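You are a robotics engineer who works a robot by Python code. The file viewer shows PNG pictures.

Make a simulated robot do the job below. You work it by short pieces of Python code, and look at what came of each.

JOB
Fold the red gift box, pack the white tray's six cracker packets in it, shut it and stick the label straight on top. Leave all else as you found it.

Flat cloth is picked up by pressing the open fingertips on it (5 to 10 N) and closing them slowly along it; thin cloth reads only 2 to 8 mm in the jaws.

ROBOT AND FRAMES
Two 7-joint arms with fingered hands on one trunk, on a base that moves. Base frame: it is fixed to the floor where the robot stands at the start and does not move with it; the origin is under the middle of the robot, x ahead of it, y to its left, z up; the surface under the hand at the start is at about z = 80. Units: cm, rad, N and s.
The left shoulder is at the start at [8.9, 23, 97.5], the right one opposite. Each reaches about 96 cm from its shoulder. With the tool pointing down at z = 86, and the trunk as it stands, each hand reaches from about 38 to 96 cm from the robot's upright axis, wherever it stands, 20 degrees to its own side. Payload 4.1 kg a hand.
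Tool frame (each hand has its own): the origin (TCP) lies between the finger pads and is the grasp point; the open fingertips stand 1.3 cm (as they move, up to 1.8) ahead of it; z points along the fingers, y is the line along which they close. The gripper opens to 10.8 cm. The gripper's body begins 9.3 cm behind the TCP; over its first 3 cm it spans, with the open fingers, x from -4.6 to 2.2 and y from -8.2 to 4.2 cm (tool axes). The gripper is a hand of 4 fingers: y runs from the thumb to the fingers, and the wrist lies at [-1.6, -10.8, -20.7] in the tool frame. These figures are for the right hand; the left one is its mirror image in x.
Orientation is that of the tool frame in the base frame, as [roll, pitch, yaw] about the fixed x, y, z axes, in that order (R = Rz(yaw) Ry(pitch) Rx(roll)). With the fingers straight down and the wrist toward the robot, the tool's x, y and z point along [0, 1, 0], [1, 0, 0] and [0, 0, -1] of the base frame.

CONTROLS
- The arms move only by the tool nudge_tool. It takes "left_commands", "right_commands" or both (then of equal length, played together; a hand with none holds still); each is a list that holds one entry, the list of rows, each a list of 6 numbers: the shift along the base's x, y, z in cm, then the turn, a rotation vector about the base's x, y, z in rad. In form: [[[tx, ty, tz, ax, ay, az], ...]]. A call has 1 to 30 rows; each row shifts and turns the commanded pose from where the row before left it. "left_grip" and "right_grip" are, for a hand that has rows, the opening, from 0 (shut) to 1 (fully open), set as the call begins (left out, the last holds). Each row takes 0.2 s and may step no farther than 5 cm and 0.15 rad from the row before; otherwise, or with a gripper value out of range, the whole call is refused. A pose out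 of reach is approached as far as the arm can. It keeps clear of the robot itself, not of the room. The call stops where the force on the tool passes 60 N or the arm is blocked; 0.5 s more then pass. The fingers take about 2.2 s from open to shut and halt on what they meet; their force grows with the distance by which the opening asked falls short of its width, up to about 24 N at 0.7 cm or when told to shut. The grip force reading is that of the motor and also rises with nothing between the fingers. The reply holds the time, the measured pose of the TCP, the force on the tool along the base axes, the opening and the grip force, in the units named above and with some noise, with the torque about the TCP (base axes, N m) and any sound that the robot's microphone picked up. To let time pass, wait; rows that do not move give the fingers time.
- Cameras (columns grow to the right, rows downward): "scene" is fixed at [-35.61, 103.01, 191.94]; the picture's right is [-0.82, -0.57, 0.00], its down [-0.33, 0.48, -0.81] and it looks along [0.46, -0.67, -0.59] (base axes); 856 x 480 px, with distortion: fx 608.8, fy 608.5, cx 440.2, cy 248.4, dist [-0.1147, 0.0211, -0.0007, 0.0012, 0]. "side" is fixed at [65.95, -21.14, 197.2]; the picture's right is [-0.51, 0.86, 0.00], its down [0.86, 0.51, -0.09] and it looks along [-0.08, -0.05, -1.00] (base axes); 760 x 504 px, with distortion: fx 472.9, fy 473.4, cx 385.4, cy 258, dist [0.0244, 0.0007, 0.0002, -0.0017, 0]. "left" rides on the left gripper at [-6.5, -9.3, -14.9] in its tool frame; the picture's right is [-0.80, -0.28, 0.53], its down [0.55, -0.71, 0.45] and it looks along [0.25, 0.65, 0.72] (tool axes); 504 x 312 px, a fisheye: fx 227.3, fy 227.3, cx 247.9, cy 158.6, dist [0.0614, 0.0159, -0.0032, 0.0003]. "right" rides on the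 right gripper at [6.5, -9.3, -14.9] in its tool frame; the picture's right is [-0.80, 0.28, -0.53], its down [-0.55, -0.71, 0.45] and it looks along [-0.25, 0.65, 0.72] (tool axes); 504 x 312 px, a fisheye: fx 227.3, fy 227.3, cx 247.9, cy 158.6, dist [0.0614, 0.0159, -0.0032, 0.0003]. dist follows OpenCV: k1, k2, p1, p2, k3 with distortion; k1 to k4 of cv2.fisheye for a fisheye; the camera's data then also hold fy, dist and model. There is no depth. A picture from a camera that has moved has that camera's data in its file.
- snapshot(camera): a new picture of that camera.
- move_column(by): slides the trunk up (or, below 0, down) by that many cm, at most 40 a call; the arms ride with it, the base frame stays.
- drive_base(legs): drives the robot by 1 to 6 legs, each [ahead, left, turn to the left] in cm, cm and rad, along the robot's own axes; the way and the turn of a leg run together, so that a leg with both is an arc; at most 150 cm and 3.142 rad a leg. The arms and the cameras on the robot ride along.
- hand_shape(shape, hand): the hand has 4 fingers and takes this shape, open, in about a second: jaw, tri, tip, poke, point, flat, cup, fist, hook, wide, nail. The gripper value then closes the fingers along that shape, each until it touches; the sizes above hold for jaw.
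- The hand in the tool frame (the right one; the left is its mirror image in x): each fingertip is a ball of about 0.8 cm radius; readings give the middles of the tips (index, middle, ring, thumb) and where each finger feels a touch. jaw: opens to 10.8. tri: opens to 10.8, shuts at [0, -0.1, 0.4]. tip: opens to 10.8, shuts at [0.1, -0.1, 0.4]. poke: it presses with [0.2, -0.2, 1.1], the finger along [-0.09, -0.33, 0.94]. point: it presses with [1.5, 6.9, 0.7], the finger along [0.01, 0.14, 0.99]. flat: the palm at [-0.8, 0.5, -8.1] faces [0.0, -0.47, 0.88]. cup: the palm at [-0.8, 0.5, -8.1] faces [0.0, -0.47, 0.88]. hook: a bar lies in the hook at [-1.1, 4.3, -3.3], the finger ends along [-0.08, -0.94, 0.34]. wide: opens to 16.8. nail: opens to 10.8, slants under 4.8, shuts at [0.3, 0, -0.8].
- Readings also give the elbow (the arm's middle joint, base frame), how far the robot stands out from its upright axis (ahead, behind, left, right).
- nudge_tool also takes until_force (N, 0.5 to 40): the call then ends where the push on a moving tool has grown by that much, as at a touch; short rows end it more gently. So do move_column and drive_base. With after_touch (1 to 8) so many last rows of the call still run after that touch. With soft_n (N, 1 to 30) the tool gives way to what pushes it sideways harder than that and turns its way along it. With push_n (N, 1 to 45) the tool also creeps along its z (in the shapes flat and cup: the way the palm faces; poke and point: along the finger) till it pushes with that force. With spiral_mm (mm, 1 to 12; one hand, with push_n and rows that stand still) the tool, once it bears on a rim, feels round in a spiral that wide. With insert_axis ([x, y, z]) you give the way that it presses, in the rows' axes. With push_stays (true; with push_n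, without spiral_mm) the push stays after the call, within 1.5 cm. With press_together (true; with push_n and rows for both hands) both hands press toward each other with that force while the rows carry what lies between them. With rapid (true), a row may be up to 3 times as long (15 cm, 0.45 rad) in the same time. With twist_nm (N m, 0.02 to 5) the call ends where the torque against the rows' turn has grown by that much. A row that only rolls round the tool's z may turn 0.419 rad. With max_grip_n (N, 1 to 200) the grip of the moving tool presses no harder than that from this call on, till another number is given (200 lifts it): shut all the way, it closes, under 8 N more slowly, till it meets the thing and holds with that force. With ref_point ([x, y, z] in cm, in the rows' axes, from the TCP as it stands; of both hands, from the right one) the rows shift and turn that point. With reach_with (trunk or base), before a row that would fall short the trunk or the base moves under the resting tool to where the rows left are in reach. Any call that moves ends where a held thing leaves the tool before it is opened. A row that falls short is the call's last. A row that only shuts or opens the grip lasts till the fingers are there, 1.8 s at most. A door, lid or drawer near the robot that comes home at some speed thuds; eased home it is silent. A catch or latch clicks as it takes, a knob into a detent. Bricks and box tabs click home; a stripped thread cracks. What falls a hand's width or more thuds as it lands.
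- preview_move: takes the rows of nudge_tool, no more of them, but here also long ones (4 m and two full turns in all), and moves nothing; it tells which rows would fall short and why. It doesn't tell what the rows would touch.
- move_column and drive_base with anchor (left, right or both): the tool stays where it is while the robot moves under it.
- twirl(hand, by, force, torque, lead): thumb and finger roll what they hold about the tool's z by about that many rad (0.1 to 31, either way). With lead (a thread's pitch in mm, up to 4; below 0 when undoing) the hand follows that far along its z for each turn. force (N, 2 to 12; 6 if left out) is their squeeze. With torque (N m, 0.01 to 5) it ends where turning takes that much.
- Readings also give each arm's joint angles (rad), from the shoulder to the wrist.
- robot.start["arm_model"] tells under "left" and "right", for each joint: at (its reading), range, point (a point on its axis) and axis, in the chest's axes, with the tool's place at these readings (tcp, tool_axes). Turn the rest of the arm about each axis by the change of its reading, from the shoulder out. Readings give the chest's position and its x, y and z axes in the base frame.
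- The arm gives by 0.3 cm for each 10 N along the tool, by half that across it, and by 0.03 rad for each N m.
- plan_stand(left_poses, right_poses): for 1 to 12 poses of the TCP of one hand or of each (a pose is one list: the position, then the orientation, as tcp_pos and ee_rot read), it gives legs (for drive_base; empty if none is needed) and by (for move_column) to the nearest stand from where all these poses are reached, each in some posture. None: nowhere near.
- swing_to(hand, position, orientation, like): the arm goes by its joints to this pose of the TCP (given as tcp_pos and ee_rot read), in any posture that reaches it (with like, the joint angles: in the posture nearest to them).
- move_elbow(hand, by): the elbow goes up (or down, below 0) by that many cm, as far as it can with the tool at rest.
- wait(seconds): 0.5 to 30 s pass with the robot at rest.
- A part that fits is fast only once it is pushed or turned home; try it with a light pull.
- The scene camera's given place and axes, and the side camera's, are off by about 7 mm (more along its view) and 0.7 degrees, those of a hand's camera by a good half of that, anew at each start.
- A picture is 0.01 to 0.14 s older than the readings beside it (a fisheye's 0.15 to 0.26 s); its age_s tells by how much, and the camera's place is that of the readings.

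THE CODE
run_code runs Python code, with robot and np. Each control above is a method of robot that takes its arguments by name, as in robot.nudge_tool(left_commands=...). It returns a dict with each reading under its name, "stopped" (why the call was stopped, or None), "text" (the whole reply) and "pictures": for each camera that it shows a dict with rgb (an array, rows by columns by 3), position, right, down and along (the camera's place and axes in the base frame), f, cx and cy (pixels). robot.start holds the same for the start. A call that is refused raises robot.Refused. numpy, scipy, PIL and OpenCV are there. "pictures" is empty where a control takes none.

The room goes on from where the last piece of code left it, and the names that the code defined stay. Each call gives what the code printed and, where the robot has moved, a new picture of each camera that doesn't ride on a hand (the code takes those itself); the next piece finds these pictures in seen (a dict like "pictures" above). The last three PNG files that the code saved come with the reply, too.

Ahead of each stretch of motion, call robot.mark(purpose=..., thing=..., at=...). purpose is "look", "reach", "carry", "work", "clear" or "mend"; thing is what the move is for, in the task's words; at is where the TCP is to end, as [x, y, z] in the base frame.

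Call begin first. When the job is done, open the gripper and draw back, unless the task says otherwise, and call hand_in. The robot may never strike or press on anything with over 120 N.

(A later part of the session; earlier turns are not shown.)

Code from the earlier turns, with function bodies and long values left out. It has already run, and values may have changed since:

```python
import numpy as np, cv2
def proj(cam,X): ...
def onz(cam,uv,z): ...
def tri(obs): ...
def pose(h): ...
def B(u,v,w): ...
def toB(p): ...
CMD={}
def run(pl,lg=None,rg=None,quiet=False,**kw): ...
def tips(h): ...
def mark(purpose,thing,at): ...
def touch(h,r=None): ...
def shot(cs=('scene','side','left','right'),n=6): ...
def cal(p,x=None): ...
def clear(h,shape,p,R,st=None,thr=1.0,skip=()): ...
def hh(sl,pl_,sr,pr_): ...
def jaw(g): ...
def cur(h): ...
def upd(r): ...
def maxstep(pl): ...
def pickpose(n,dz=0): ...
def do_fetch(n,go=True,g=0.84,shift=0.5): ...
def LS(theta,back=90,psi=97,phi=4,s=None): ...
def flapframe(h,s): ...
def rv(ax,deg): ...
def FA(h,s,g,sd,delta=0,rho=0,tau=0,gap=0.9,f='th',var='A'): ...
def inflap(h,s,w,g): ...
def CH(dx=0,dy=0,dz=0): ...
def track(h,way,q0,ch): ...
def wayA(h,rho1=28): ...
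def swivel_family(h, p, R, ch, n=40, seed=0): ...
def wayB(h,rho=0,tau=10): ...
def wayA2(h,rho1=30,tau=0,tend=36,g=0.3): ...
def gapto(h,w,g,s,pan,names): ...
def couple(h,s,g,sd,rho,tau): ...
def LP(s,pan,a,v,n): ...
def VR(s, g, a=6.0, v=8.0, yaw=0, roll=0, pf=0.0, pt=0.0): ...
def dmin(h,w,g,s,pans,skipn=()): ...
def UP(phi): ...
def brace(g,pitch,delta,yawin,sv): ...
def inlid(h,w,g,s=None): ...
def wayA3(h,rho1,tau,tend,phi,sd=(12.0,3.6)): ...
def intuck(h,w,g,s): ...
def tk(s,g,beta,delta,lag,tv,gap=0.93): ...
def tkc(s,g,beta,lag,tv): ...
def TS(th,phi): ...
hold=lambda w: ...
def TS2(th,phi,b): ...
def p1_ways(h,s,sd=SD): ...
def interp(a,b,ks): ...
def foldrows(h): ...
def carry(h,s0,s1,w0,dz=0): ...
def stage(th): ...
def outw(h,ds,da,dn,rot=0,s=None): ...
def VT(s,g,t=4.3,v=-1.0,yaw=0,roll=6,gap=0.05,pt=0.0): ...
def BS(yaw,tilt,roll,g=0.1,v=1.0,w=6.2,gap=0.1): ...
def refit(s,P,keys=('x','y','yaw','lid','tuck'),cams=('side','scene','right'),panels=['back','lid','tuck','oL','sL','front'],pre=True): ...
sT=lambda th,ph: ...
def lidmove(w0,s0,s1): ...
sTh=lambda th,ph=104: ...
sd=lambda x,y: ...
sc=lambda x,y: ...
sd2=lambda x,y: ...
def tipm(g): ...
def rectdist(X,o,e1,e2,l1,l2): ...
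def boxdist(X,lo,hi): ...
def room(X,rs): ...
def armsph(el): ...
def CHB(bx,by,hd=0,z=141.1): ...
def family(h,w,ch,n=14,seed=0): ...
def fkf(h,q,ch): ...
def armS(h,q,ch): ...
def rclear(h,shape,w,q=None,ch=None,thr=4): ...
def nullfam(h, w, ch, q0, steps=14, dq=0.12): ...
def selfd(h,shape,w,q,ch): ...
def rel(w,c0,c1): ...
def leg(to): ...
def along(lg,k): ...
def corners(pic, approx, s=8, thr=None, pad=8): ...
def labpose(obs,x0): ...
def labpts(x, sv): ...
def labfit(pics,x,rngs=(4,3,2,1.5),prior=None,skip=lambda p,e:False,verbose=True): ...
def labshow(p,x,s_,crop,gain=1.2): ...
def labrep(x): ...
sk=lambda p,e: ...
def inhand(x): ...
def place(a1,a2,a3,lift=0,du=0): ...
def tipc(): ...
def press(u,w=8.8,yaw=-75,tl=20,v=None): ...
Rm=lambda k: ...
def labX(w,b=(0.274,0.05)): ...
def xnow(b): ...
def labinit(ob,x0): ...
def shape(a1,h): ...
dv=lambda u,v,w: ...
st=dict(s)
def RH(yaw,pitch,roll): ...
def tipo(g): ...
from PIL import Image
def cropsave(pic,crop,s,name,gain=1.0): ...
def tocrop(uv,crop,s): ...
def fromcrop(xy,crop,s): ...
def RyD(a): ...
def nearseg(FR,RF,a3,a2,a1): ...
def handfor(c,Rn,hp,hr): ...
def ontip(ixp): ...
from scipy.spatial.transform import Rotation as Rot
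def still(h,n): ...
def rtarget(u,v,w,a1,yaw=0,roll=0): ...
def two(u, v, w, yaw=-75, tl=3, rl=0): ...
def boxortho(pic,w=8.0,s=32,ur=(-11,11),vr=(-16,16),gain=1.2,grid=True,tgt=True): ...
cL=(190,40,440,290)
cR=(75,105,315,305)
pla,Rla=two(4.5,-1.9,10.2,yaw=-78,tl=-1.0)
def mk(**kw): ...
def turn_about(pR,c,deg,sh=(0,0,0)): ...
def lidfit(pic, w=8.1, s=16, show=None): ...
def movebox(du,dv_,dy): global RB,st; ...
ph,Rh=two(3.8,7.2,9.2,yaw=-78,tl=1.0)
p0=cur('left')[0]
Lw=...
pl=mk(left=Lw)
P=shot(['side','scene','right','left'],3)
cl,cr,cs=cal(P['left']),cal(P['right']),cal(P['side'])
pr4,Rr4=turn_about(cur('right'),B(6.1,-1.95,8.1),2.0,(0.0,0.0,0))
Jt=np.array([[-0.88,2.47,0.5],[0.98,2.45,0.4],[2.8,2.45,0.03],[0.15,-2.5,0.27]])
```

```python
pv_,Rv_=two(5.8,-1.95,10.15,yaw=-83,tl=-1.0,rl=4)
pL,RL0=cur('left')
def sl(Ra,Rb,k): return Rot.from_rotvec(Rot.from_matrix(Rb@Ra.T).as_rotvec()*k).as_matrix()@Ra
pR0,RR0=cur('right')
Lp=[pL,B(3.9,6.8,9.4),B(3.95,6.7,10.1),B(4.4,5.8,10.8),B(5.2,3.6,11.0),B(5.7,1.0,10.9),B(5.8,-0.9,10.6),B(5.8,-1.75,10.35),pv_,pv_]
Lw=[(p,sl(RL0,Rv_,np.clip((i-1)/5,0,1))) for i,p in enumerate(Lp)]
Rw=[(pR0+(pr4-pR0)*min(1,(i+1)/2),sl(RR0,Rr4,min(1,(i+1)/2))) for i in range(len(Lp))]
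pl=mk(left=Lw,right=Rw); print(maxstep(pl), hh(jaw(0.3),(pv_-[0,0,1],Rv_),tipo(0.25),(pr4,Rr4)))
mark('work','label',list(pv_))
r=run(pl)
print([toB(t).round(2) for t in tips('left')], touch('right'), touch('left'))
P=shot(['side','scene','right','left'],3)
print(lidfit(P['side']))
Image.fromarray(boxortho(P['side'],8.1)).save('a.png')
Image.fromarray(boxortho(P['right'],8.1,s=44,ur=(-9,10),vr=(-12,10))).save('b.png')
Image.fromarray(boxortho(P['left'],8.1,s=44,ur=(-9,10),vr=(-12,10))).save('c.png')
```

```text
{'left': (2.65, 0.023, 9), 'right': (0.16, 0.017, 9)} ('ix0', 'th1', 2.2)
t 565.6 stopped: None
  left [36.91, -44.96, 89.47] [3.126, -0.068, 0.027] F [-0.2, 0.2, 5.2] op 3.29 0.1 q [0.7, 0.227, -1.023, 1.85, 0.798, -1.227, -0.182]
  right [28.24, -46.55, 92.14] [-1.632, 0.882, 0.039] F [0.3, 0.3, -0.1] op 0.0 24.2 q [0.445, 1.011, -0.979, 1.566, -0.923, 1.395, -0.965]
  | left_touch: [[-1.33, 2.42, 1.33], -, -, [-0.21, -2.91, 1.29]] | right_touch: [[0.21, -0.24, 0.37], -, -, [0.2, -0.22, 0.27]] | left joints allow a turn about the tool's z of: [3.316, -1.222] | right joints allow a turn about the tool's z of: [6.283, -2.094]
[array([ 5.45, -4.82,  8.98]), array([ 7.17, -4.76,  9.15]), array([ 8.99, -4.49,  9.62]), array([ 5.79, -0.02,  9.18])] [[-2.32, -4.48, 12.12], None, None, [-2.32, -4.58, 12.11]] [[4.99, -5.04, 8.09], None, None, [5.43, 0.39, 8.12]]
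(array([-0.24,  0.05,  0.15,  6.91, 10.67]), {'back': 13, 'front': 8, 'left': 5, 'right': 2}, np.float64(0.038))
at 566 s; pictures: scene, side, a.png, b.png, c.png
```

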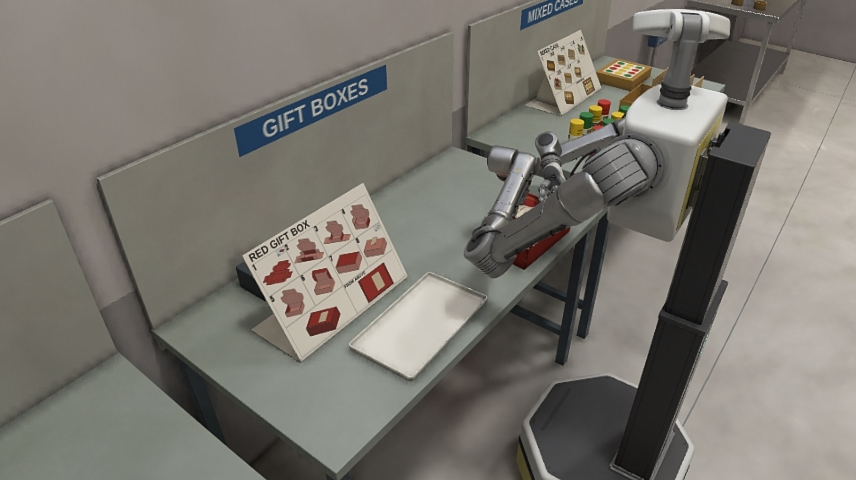

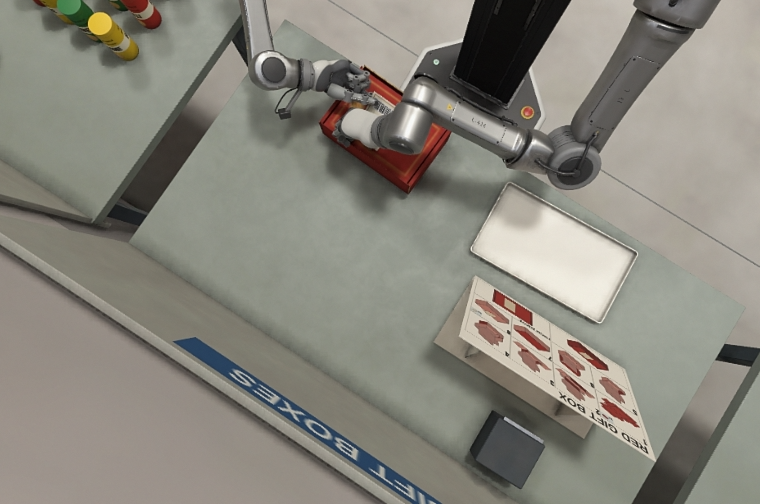

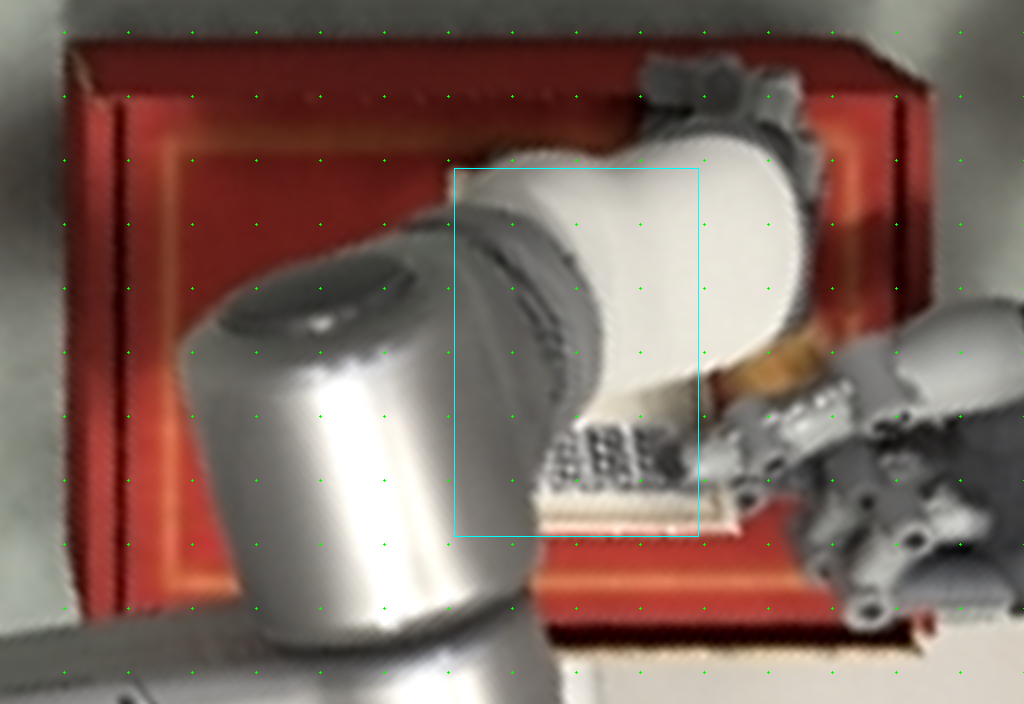

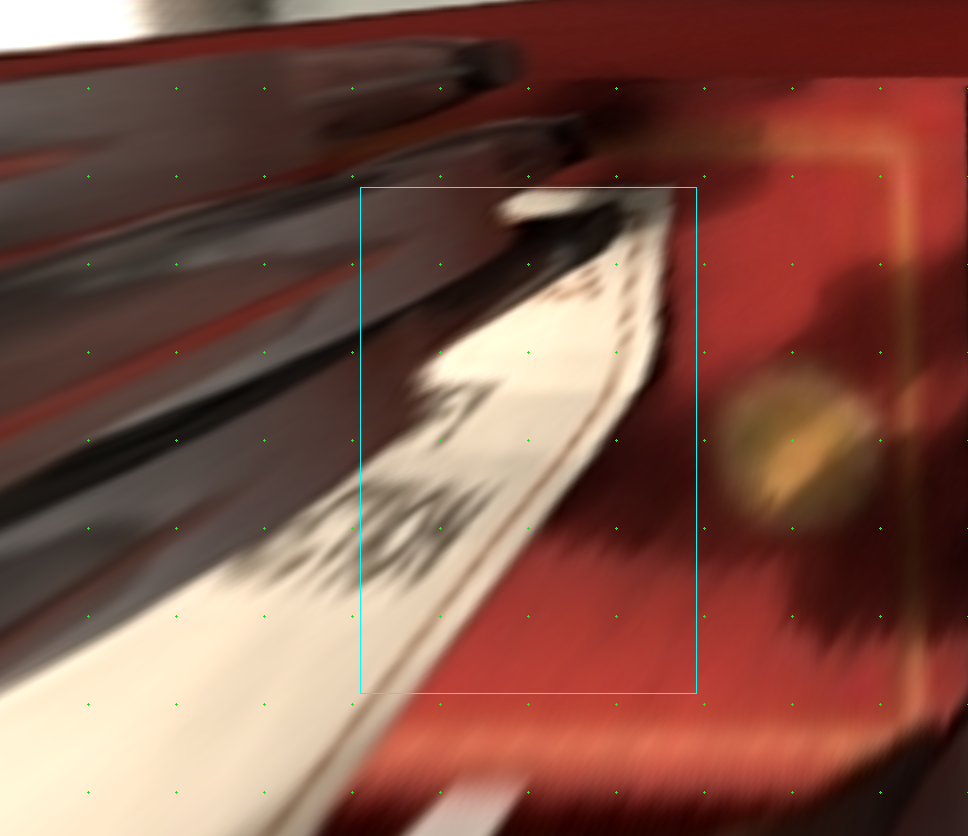

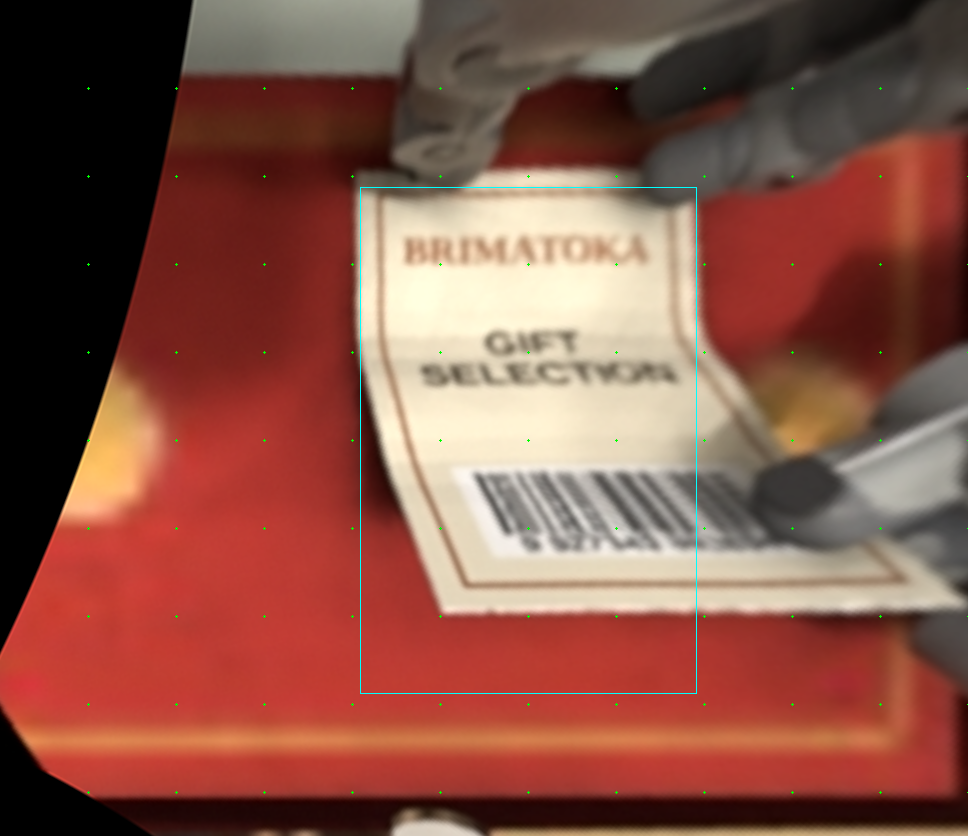

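```python
def raw(left=None,right=None,lg=None,rg=None,**kw):
    a={}
    if left is not None: a['left_commands']=[[list(map(float,x)) for x in left]]
    if right is not None: a['right_commands']=[[list(map(float,x)) for x in right]]
    if lg is not None: a['left_grip']=lg
    if rg is not None: a['right_grip']=rg
    r=robot.nudge_tool(**a,**kw); upd(r)
    if left is not None: CMD.pop('left',None)
    if right is not None: CMD.pop('right',None)
    print('t',r['time'],'stopped',r['stopped'],'sound',r.get('sound'))
    for h in ('left','right'):
        print(' ',h,toB(np.array(r[h+'_tcp_pos'])).round(2),'F',r.get(h+'_mean force',r[h+'_ft_force']),'op',r[h+'_opening'],'touch',touch(h))
    return r
Z=[0]*6
mark('clear','label',list(pose('right')[0]))
r=raw(left=[[0,0,-0.06,0,0,0]]*2+[Z]*3,right=[Z]*5,rg=0.2)
P=shot(['side','right','left'],3)
print(lidfit(P['side']))
cropsave(P['right'],(75,105,315,305),4,'b.png')
Image.fromarray(boxortho(P['left'],8.1,s=44,ur=(-9,10),vr=(-12,10))).save('c.png')
```

```text
t 568.2 stopped None sound None
  left [ 5.88 -2.47  9.32] F [-1.55, 0.13, 6.43] op 3.22 touch [[5.02, -5.15, 7.97], None, None, [5.47, 0.3, 7.97]]
  right [-2.6  -4.91 12.16] F [-0.1, 0.08, 0.44] op 2.03 touch None
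(array([-0.32, -0.02,  0.08,  6.9 , 10.64]), {'back': 16, 'left': 5, 'right': 3}, np.float64(0.022))
at 568 s; pictures: scene, side, b.png, c.png
```

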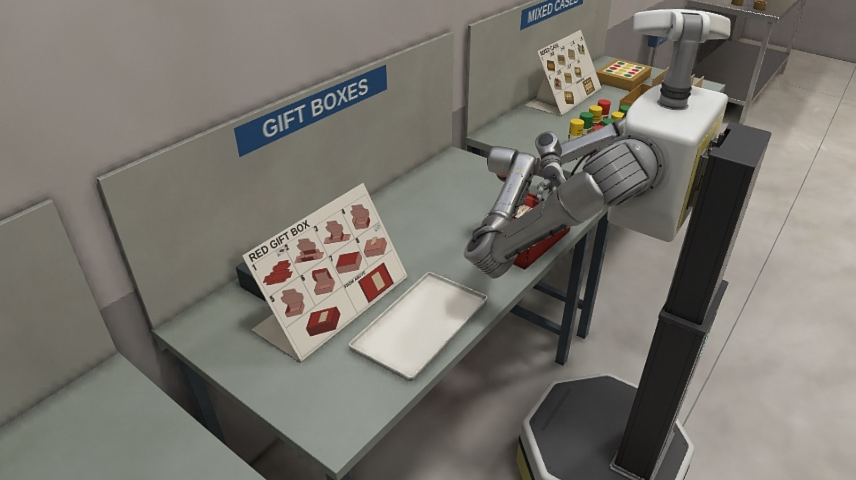

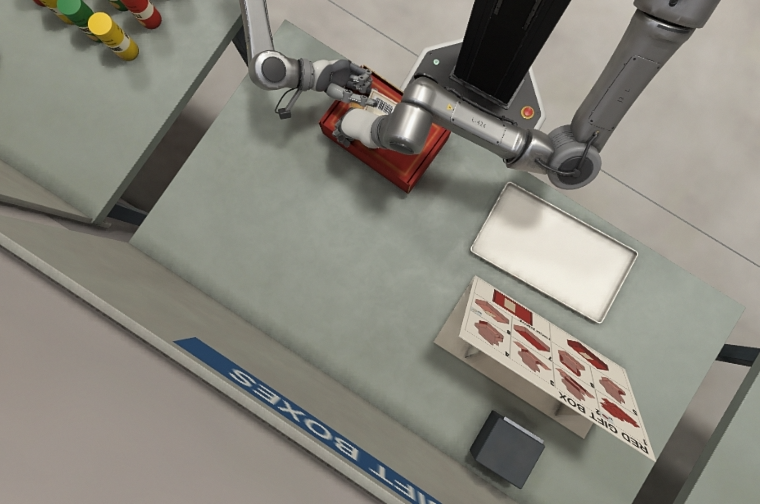

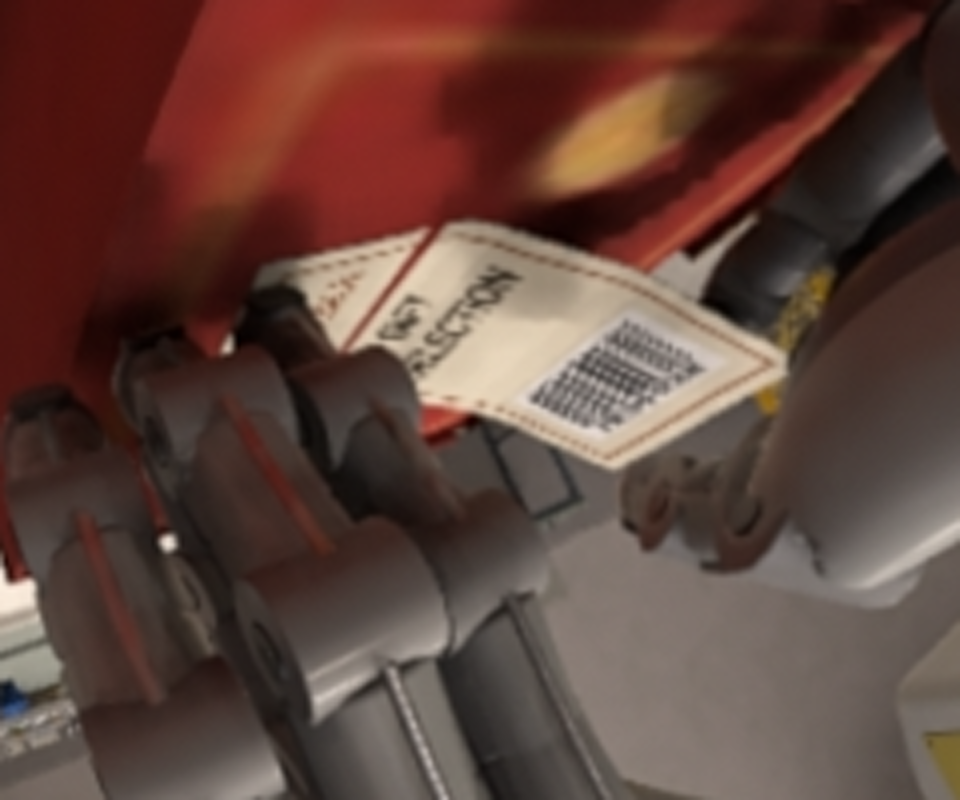

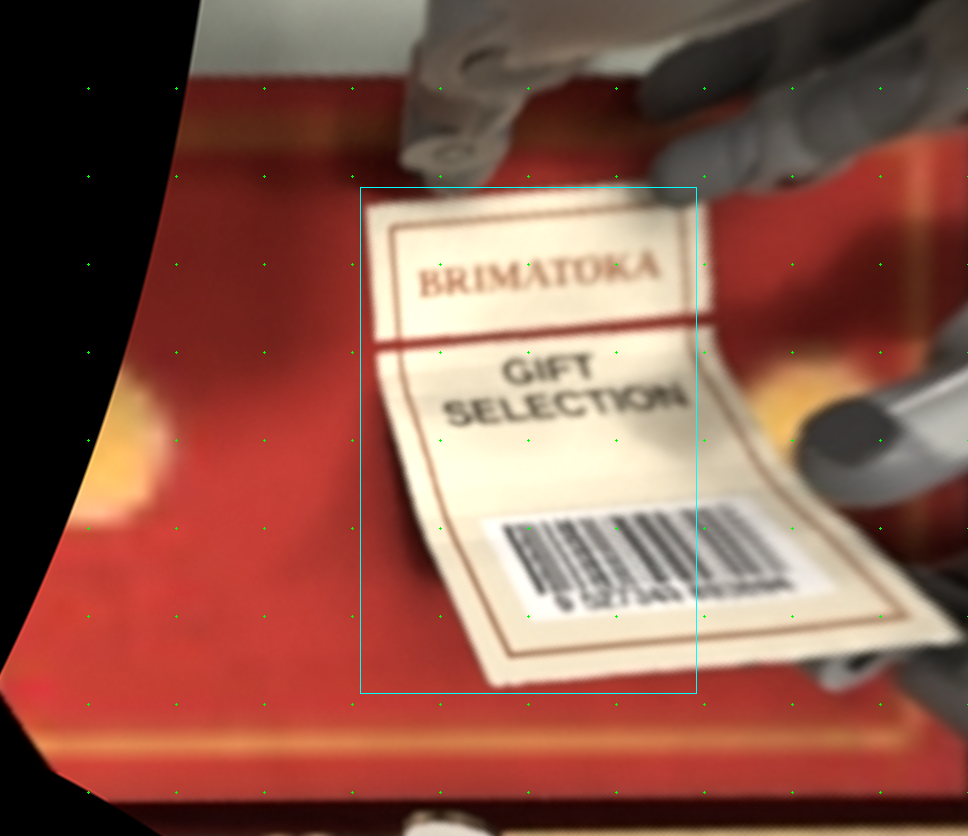

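```python
Po=P
cl,cr,cs=cal(P['left']),cal(P['right']),cal(P['side'])
cropsave(P['left'],(190,40,440,290),4,'a.png')
cropsave(P['right'],(200,140,300,240),9,'b.png')
Image.fromarray(boxortho(P['side'],8.1)).save('c.png')
print([toB(t).round(2) for t in tips('right')],[toB(t).round(2) for t in tips('left')])
```

```text
[array([-4.12, -4.75, 10.9 ]), array([-1.89, -9.95, 13.24]), array([ -2.69, -10.82,  14.89]), array([-1.3 , -4.33, 13.4 ])] [array([ 5.41, -4.98,  8.87]), array([ 7.14, -4.77,  9.01]), array([ 8.97, -4.5 ,  9.48]), array([ 5.76, -0.04,  9.02])]
at 568 s; pictures: a.png, b.png, c.png
```

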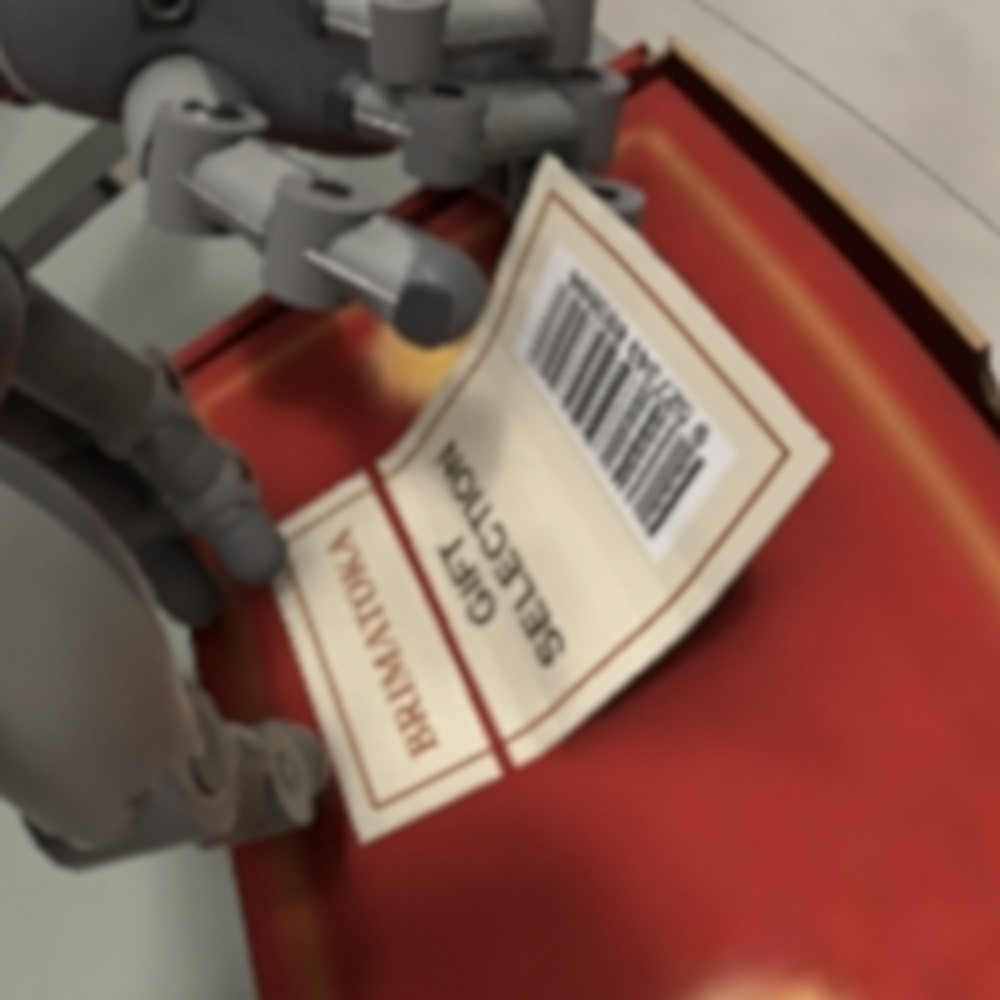

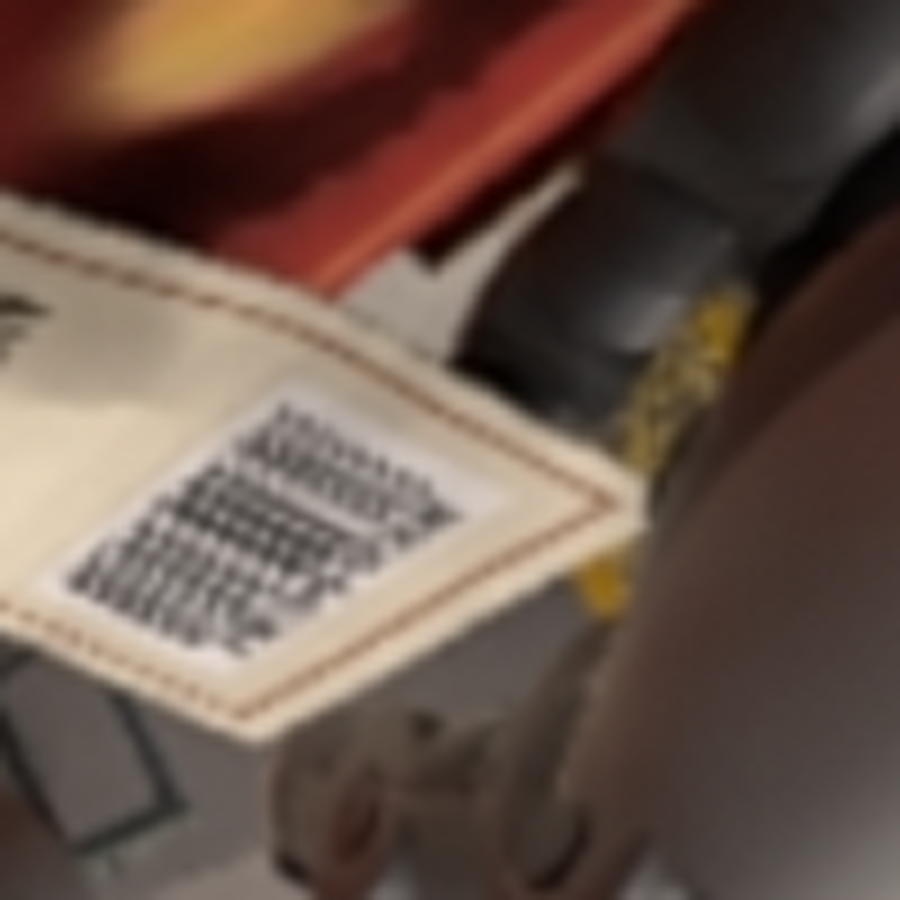

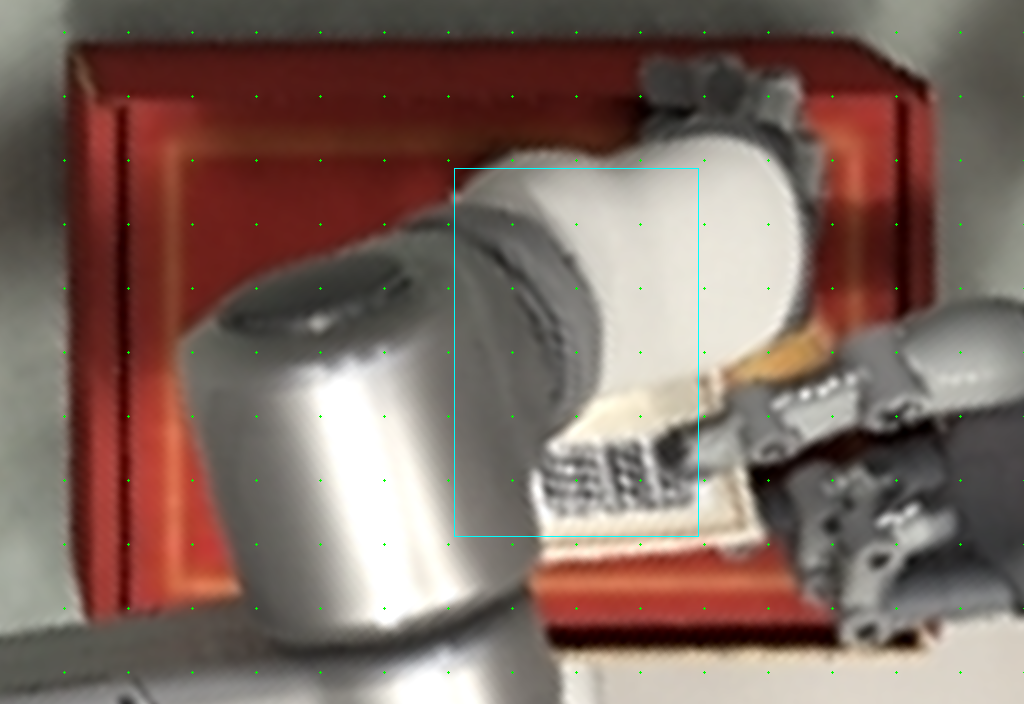

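```python
cR2=(200,140,300,240)
def sideuv(x,y,s=32,w=8.1):
    u=11-(y+0.5)/s; v=16-(x+0.5)/s
    return np.ravel(proj(cs,B(u,v,w+min(0,(u-8)*0.012))))
NR=tri([(cl,fromcrop((548,153),cL,4)),(cr,fromcrop((655,505),cR2,9)),(cs,sideuv(763,541))]); print('NR',toB(NR[0]).round(2),NR[1])
NL=tri([(cl,fromcrop((832,452),cL,4)),(cr,fromcrop((257,745),cR2,9))]); print('NL',toB(NL[0]).round(2),NL[1])
J1=tri([(cl,fromcrop((370,470),cL,4)),(cr,fromcrop((438,226),cR,4))]); print('J1R slit',toB(J1[0]).round(2),J1[1])
for nm,a in [('FL',(365,843)),('J1L',(510,770))]: print(nm,toB(onz(cl,fromcrop(a,cL,4),88.0)).round(2))
print('FR',toB(onz(cr,fromcrop((260,268),cR,4),88.05)).round(2))
ix=tips('right')[0]; ey_=(NL[0]-NR[0])/np.linalg.norm(NL[0]-NR[0]); print('index from NR along edge',(ix-NR[0])@ey_, 'rest',toB(ix)-toB(NR[0]))
```

```text
NR [-4.02 -6.4  12.68] [array([ 2. , -0.4]), array([1.7, 0.6]), array([-0.4,  0.9])]
NL [-4.69  0.92 12.57] [array([ 0.3, -1. ]), array([-0.5,  0. ])]
J1R slit [ 2.69 -6.01  8.16] [array([ 0.3, -0.6]), array([-0.8,  0.2])]
FL [[5.25 1.68 8.  ]]
J1L [[2.09 1.44 8.  ]]
FR [[ 5.55 -5.21  8.05]]
index from NR along edge 1.67829849798564 rest [-0.10292017  1.64953695 -1.78123906]
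at 568 s; pictures: none, as the robot has not moved
```

```python
def row(du=0,dv_=0,dw=0,rot=(0,0,0)): return list(dv(du,dv_,dw))+list(rot)
mark('mend','label',list(pose('left')[0]+dv(-1.2,0.45,1.3)))
r=raw(left=[row(0,0,0.4),row(0,0,0.6),row(-0.5,0.2,0.4),row(-0.7,0.25,0.1)])
P=shot(['side','right','left'],3)
print(lidfit(P['side']),[toB(t).round(2) for t in tips('left')])
cropsave(P['right'],(75,105,315,305),4,'b.png')
Image.fromarray(boxortho(P['left'],8.1,s=44,ur=(-9,10),vr=(-12,10))).save('c.png')
```

```text
t 569.4 stopped None sound None
  left [ 4.83 -1.92 10.75] F [-0.1, 0.2, -0.2] op 3.17 touch None
  right [-2.57 -4.89 12.16] F [-0.1, 0.1, 0.2] op 2.03 touch None
(array([-3.300e-01, -2.000e-02,  1.000e-02,  6.900e+00,  1.065e+01]), {'back': 23, 'left': 5}, np.float64(0.024)) [array([ 4.29, -4.3 , 10.28]), array([ 6.1 , -4.21, 10.44]), array([ 7.92, -3.94, 10.91]), array([ 4.71,  0.52, 10.46])]
at 569 s; pictures: scene, side, b.png, c.png
```

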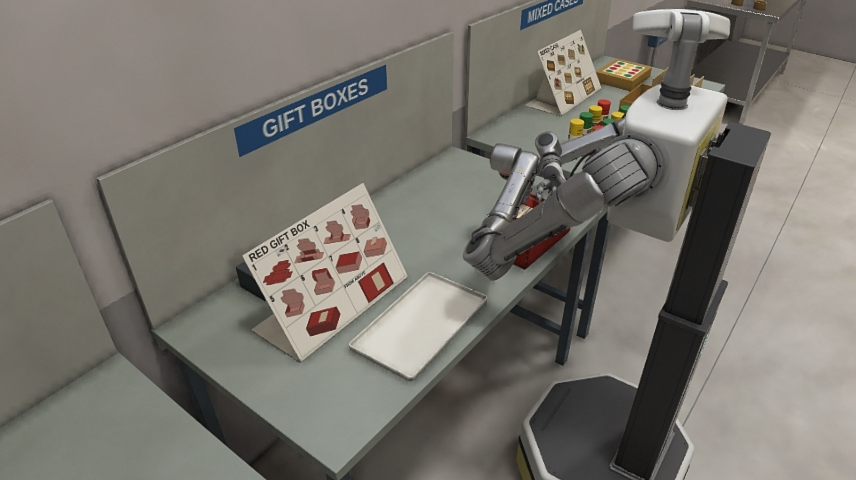

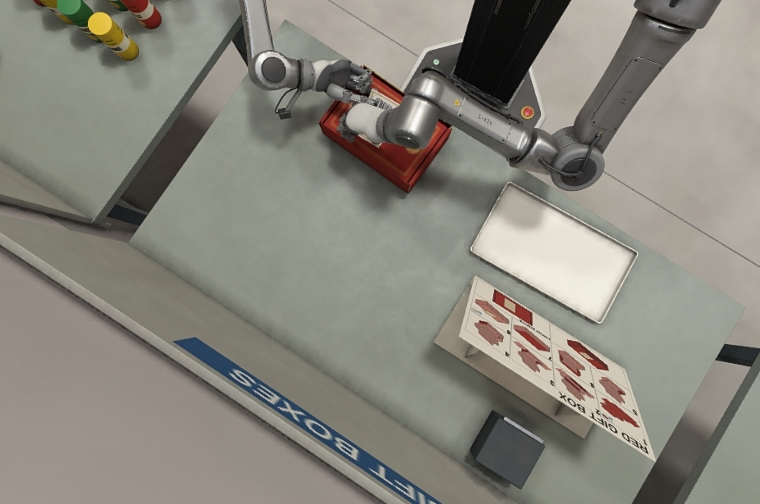

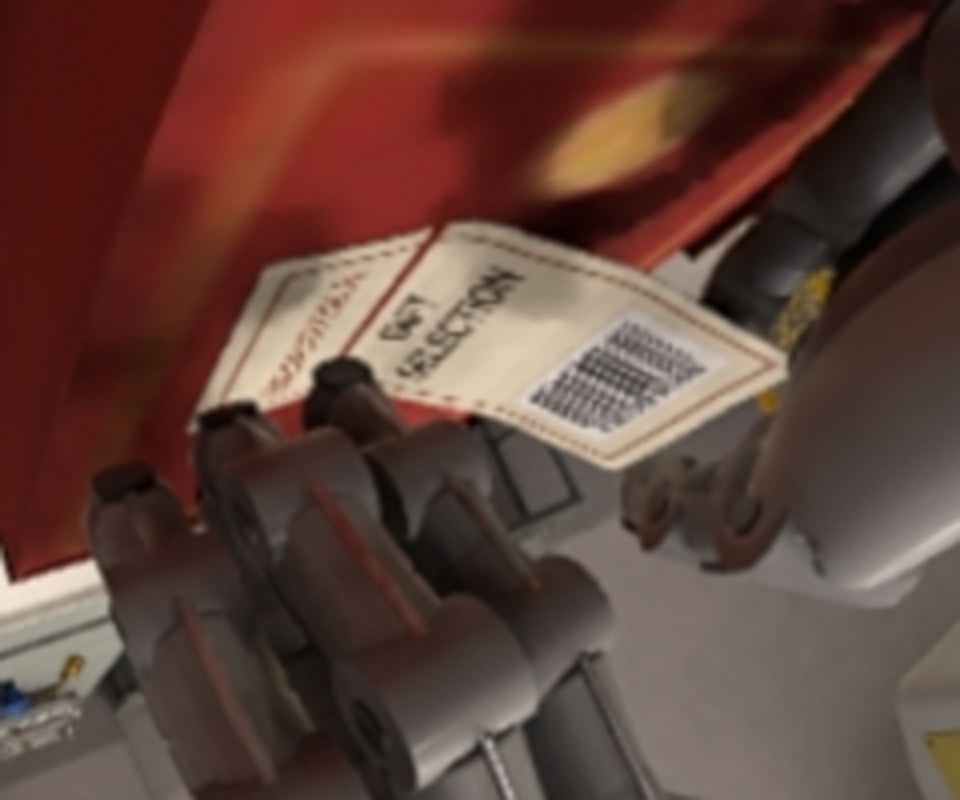

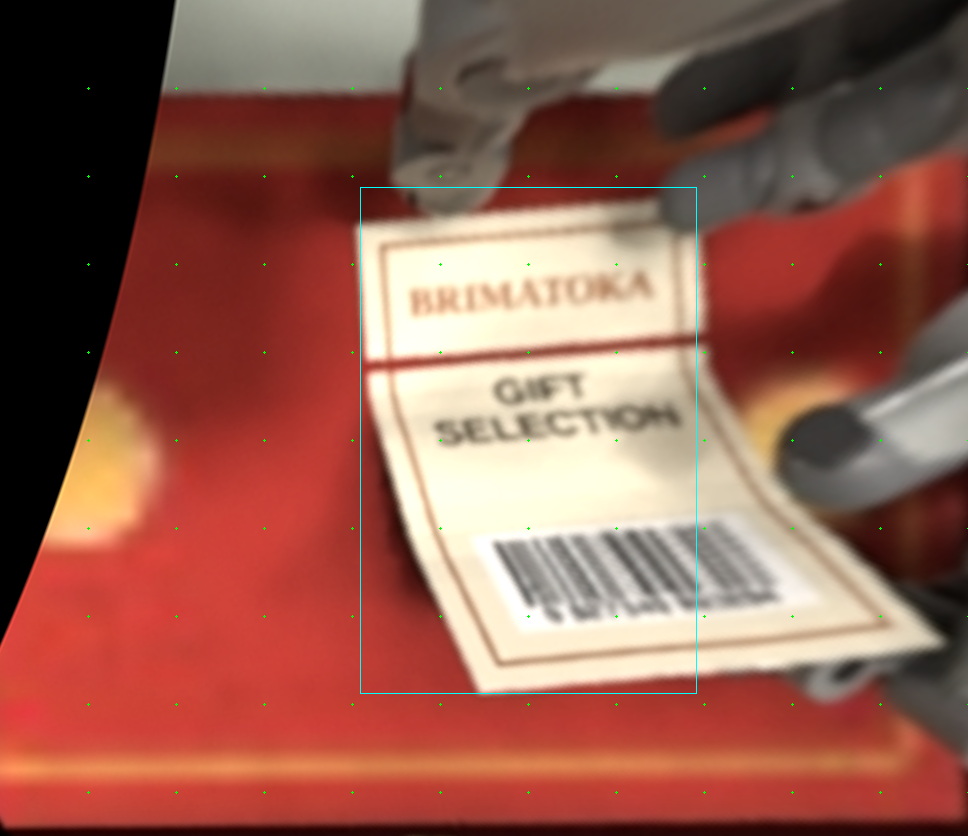

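```python
P=shot(['side','right','left'],6)
print('left',lidfit(P['left']),'side',lidfit(P['side']))
s=44
im=boxortho(P['left'],8.1,s=s,ur=(-9,10),vr=(-12,10),gain=1.0,grid=False,tgt=False).astype(np.float32)
Image.fromarray(boxortho(P['left'],8.1,s=44,ur=(-9,10),vr=(-12,10))).save('c.png')
def edgefit(im,p0,p1,hw=12,mode='edge',ch=2,n=30):
    from scipy.ndimage import map_coordinates
    p0=np.array(p0,float);p1=np.array(p1,float); d=(p1-p0)/np.linalg.norm(p1-p0); nrm=np.array([-d[1],d[0]]); out=[]
    for k in np.linspace(0,1,n):
        c=p0+(p1-p0)*k; t=np.arange(-hw,hw+0.1,0.5)
        pr=np.mean([map_coordinates(im[...,ch],[(c+o*d)[1]+t*nrm[1],(c+o*d)[0]+t*nrm[0]],order=1) for o in (-3,0,3)],0)
        if mode=='edge': g=np.abs(np.gradient(pr))
        elif mode=='dark': g=np.percentile(pr,80)-pr
        else: g=pr-np.percentile(pr,20)
        g=np.clip(g-0.55*g.max(),0,None); out.append(c+nrm*(g*t).sum()/g.sum())
    out=np.array(out); m=out.mean(0); u_,s_,vt=np.linalg.svd(out-m); e=vt[0]*np.sign(vt[0]@d)
    return round(float(np.degrees(np.arctan2(-e[1],e[0]))),2),m.round(1),round(float(s_[1]/np.sqrt(n)),2)
print('slit',edgefit(im,(410,345),(670,322),18,'dark',1))
print('far edge',edgefit(im,(480,195),(620,185),14))
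print('left edge',edgefit(im,(364,215),(372,325),12),'right edge',edgefit(im,(704,240),(709,305),12))
print('gold front',edgefit(im,(120,745),(800,742),25,'bright',1),'lid front edge',edgefit(im,(120,800),(800,800),18,'edge',0))
```

```text
left (array([-0.38, -0.1 ,  0.53,  6.99, 10.65]), {'back': 3, 'front': 37, 'right': 4}, np.float64(0.009)) side (array([-0.31, -0.04,  0.17,  6.9 , 10.66]), {'back': 23, 'left': 7, 'right': 1}, np.float64(0.022))
slit (4.98, array([541.4, 349.7]), 0.1)
far edge (3.58, array([550.9, 202.9]), 1.01)
left edge (-87.41, array([359.9, 270.6]), 2.48) right edge (-86.38, array([701.3, 272.9]), 0.47)
gold front (0.38, array([460.1, 763. ]), 0.11) lid front edge (-1.62, array([460. , 812.7]), 4.52)
at 569 s; pictures: c.png
```

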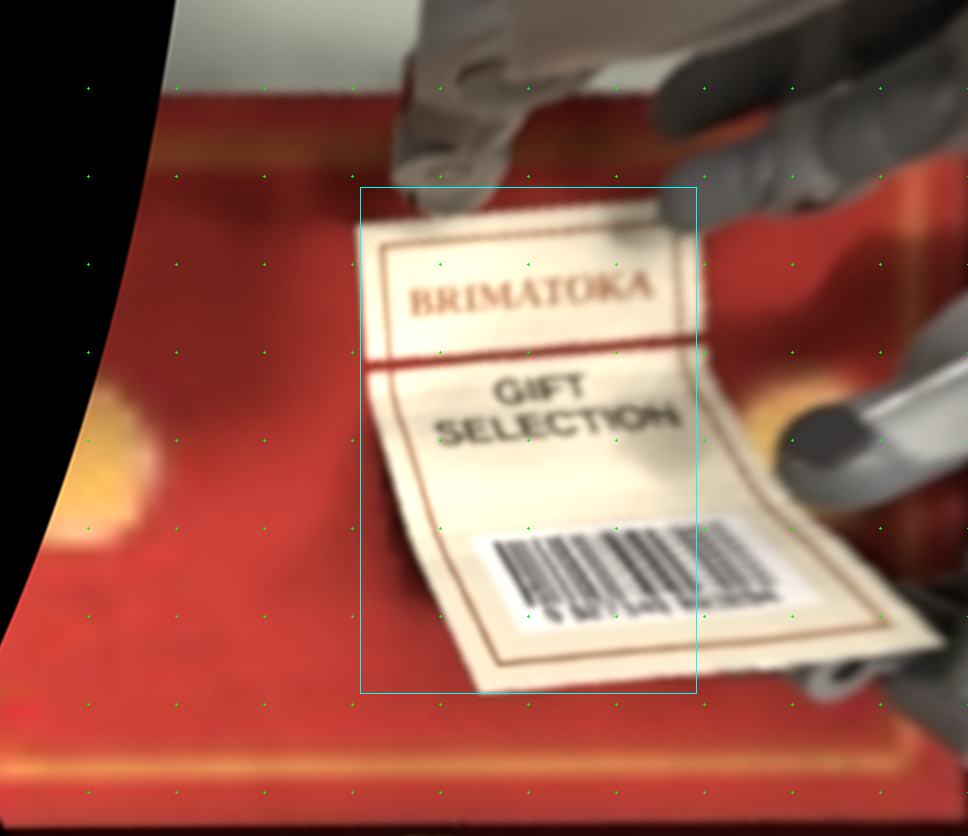

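```python
Lr=[row(0,-0.1,-0.65),row(0,0,-0.5),row(0,0,-0.33),row(0,0,-0.2)]+[Z]*11
Rr_=[Z]*5+[row(0,-0.5,0.0),row(0,-0.8,0.05),row(0,-1.0,0.1),row(0,-1.4,0.3),row(0,-2.2,0.7),row(0,-3.2,1.2),row(0,-3.6,1.3),row(0,-3.0,0.9),row(0,-1.5,0.4),Z]
p,R=pose('right')
for x in Rr_:
    p=p+np.array(x[:3]); c=clear('right',tipo(0.2),p,R,st,0.7)
    if c: print(toB(p).round(1),c)
print(robot.preview_move(right_commands=[[list(map(float,x)) for x in Rr_]])['text'][:200])
mark('work','label',list(pose('left')[0]+dv(0,-0.1,-1.5)))
r=raw(left=Lr,right=Rr_)
P=shot(['side','right','left'],3)
print(lidfit(P['side']))
cropsave(P['right'],(0,0,504,312),2,'a.png')
Image.fromarray(boxortho(P['side'],8.1)).save('b.png')
Image.fromarray(boxortho(P['left'],8.1,s=44,ur=(-9,10),vr=(-12,10))).save('c.png')
```

```text
[-2.6 -4.9 12.2] ix0-oR 0.5, ix0-sR 0.5, ix0-iR 0.6
[-2.6 -4.9 12.2] ix0-oR 0.5, ix0-sR 0.5, ix0-iR 0.6
[-2.6 -4.9 12.2] ix0-oR 0.5, ix0-sR 0.5, ix0-iR 0.6
[-2.6 -4.9 12.2] ix0-oR 0.5, ix0-sR 0.5, ix0-iR 0.6
[-2.6 -4.9 12.2] ix0-oR 0.5, ix0-sR 0.5, ix0-iR 0.6
[-2.6 -5.4 12.2] ix0-sR 0.6, ix0-oR 0.6, ix0-iR 0.6
[-2.6 -6.2 12.2] ix0-oR 0.6, ix0-sR 0.6, ix0-iR 0.7
every row is in reach
right fingertips at the last pose, as now bent (base frame): [[25.0, -63.3, 95.9], [26.7, -68.7, 98.3], [25.9, -69.6, 99.9], [27.9, -63.2, 98.4]]
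t 572.6 stopped None sound None
  left [ 4.61 -2.05  9.39] F [-1.6, 0.8, 8.6] op 3.26 touch [[3.74, -4.6, 8.05], None, None, [4.12, 0.72, 8.03]]
  right [ -2.61 -22.17  17.12] F [0.2, 0.7, 0.4] op 2.03 touch None
(array([-0.27, -0.03,  0.15,  6.86, 10.65]), {'back': 23, 'front': 2, 'left': 4, 'right': 13}, np.float64(0.021))
at 573 s; pictures: scene, side, a.png, b.png, c.png
```

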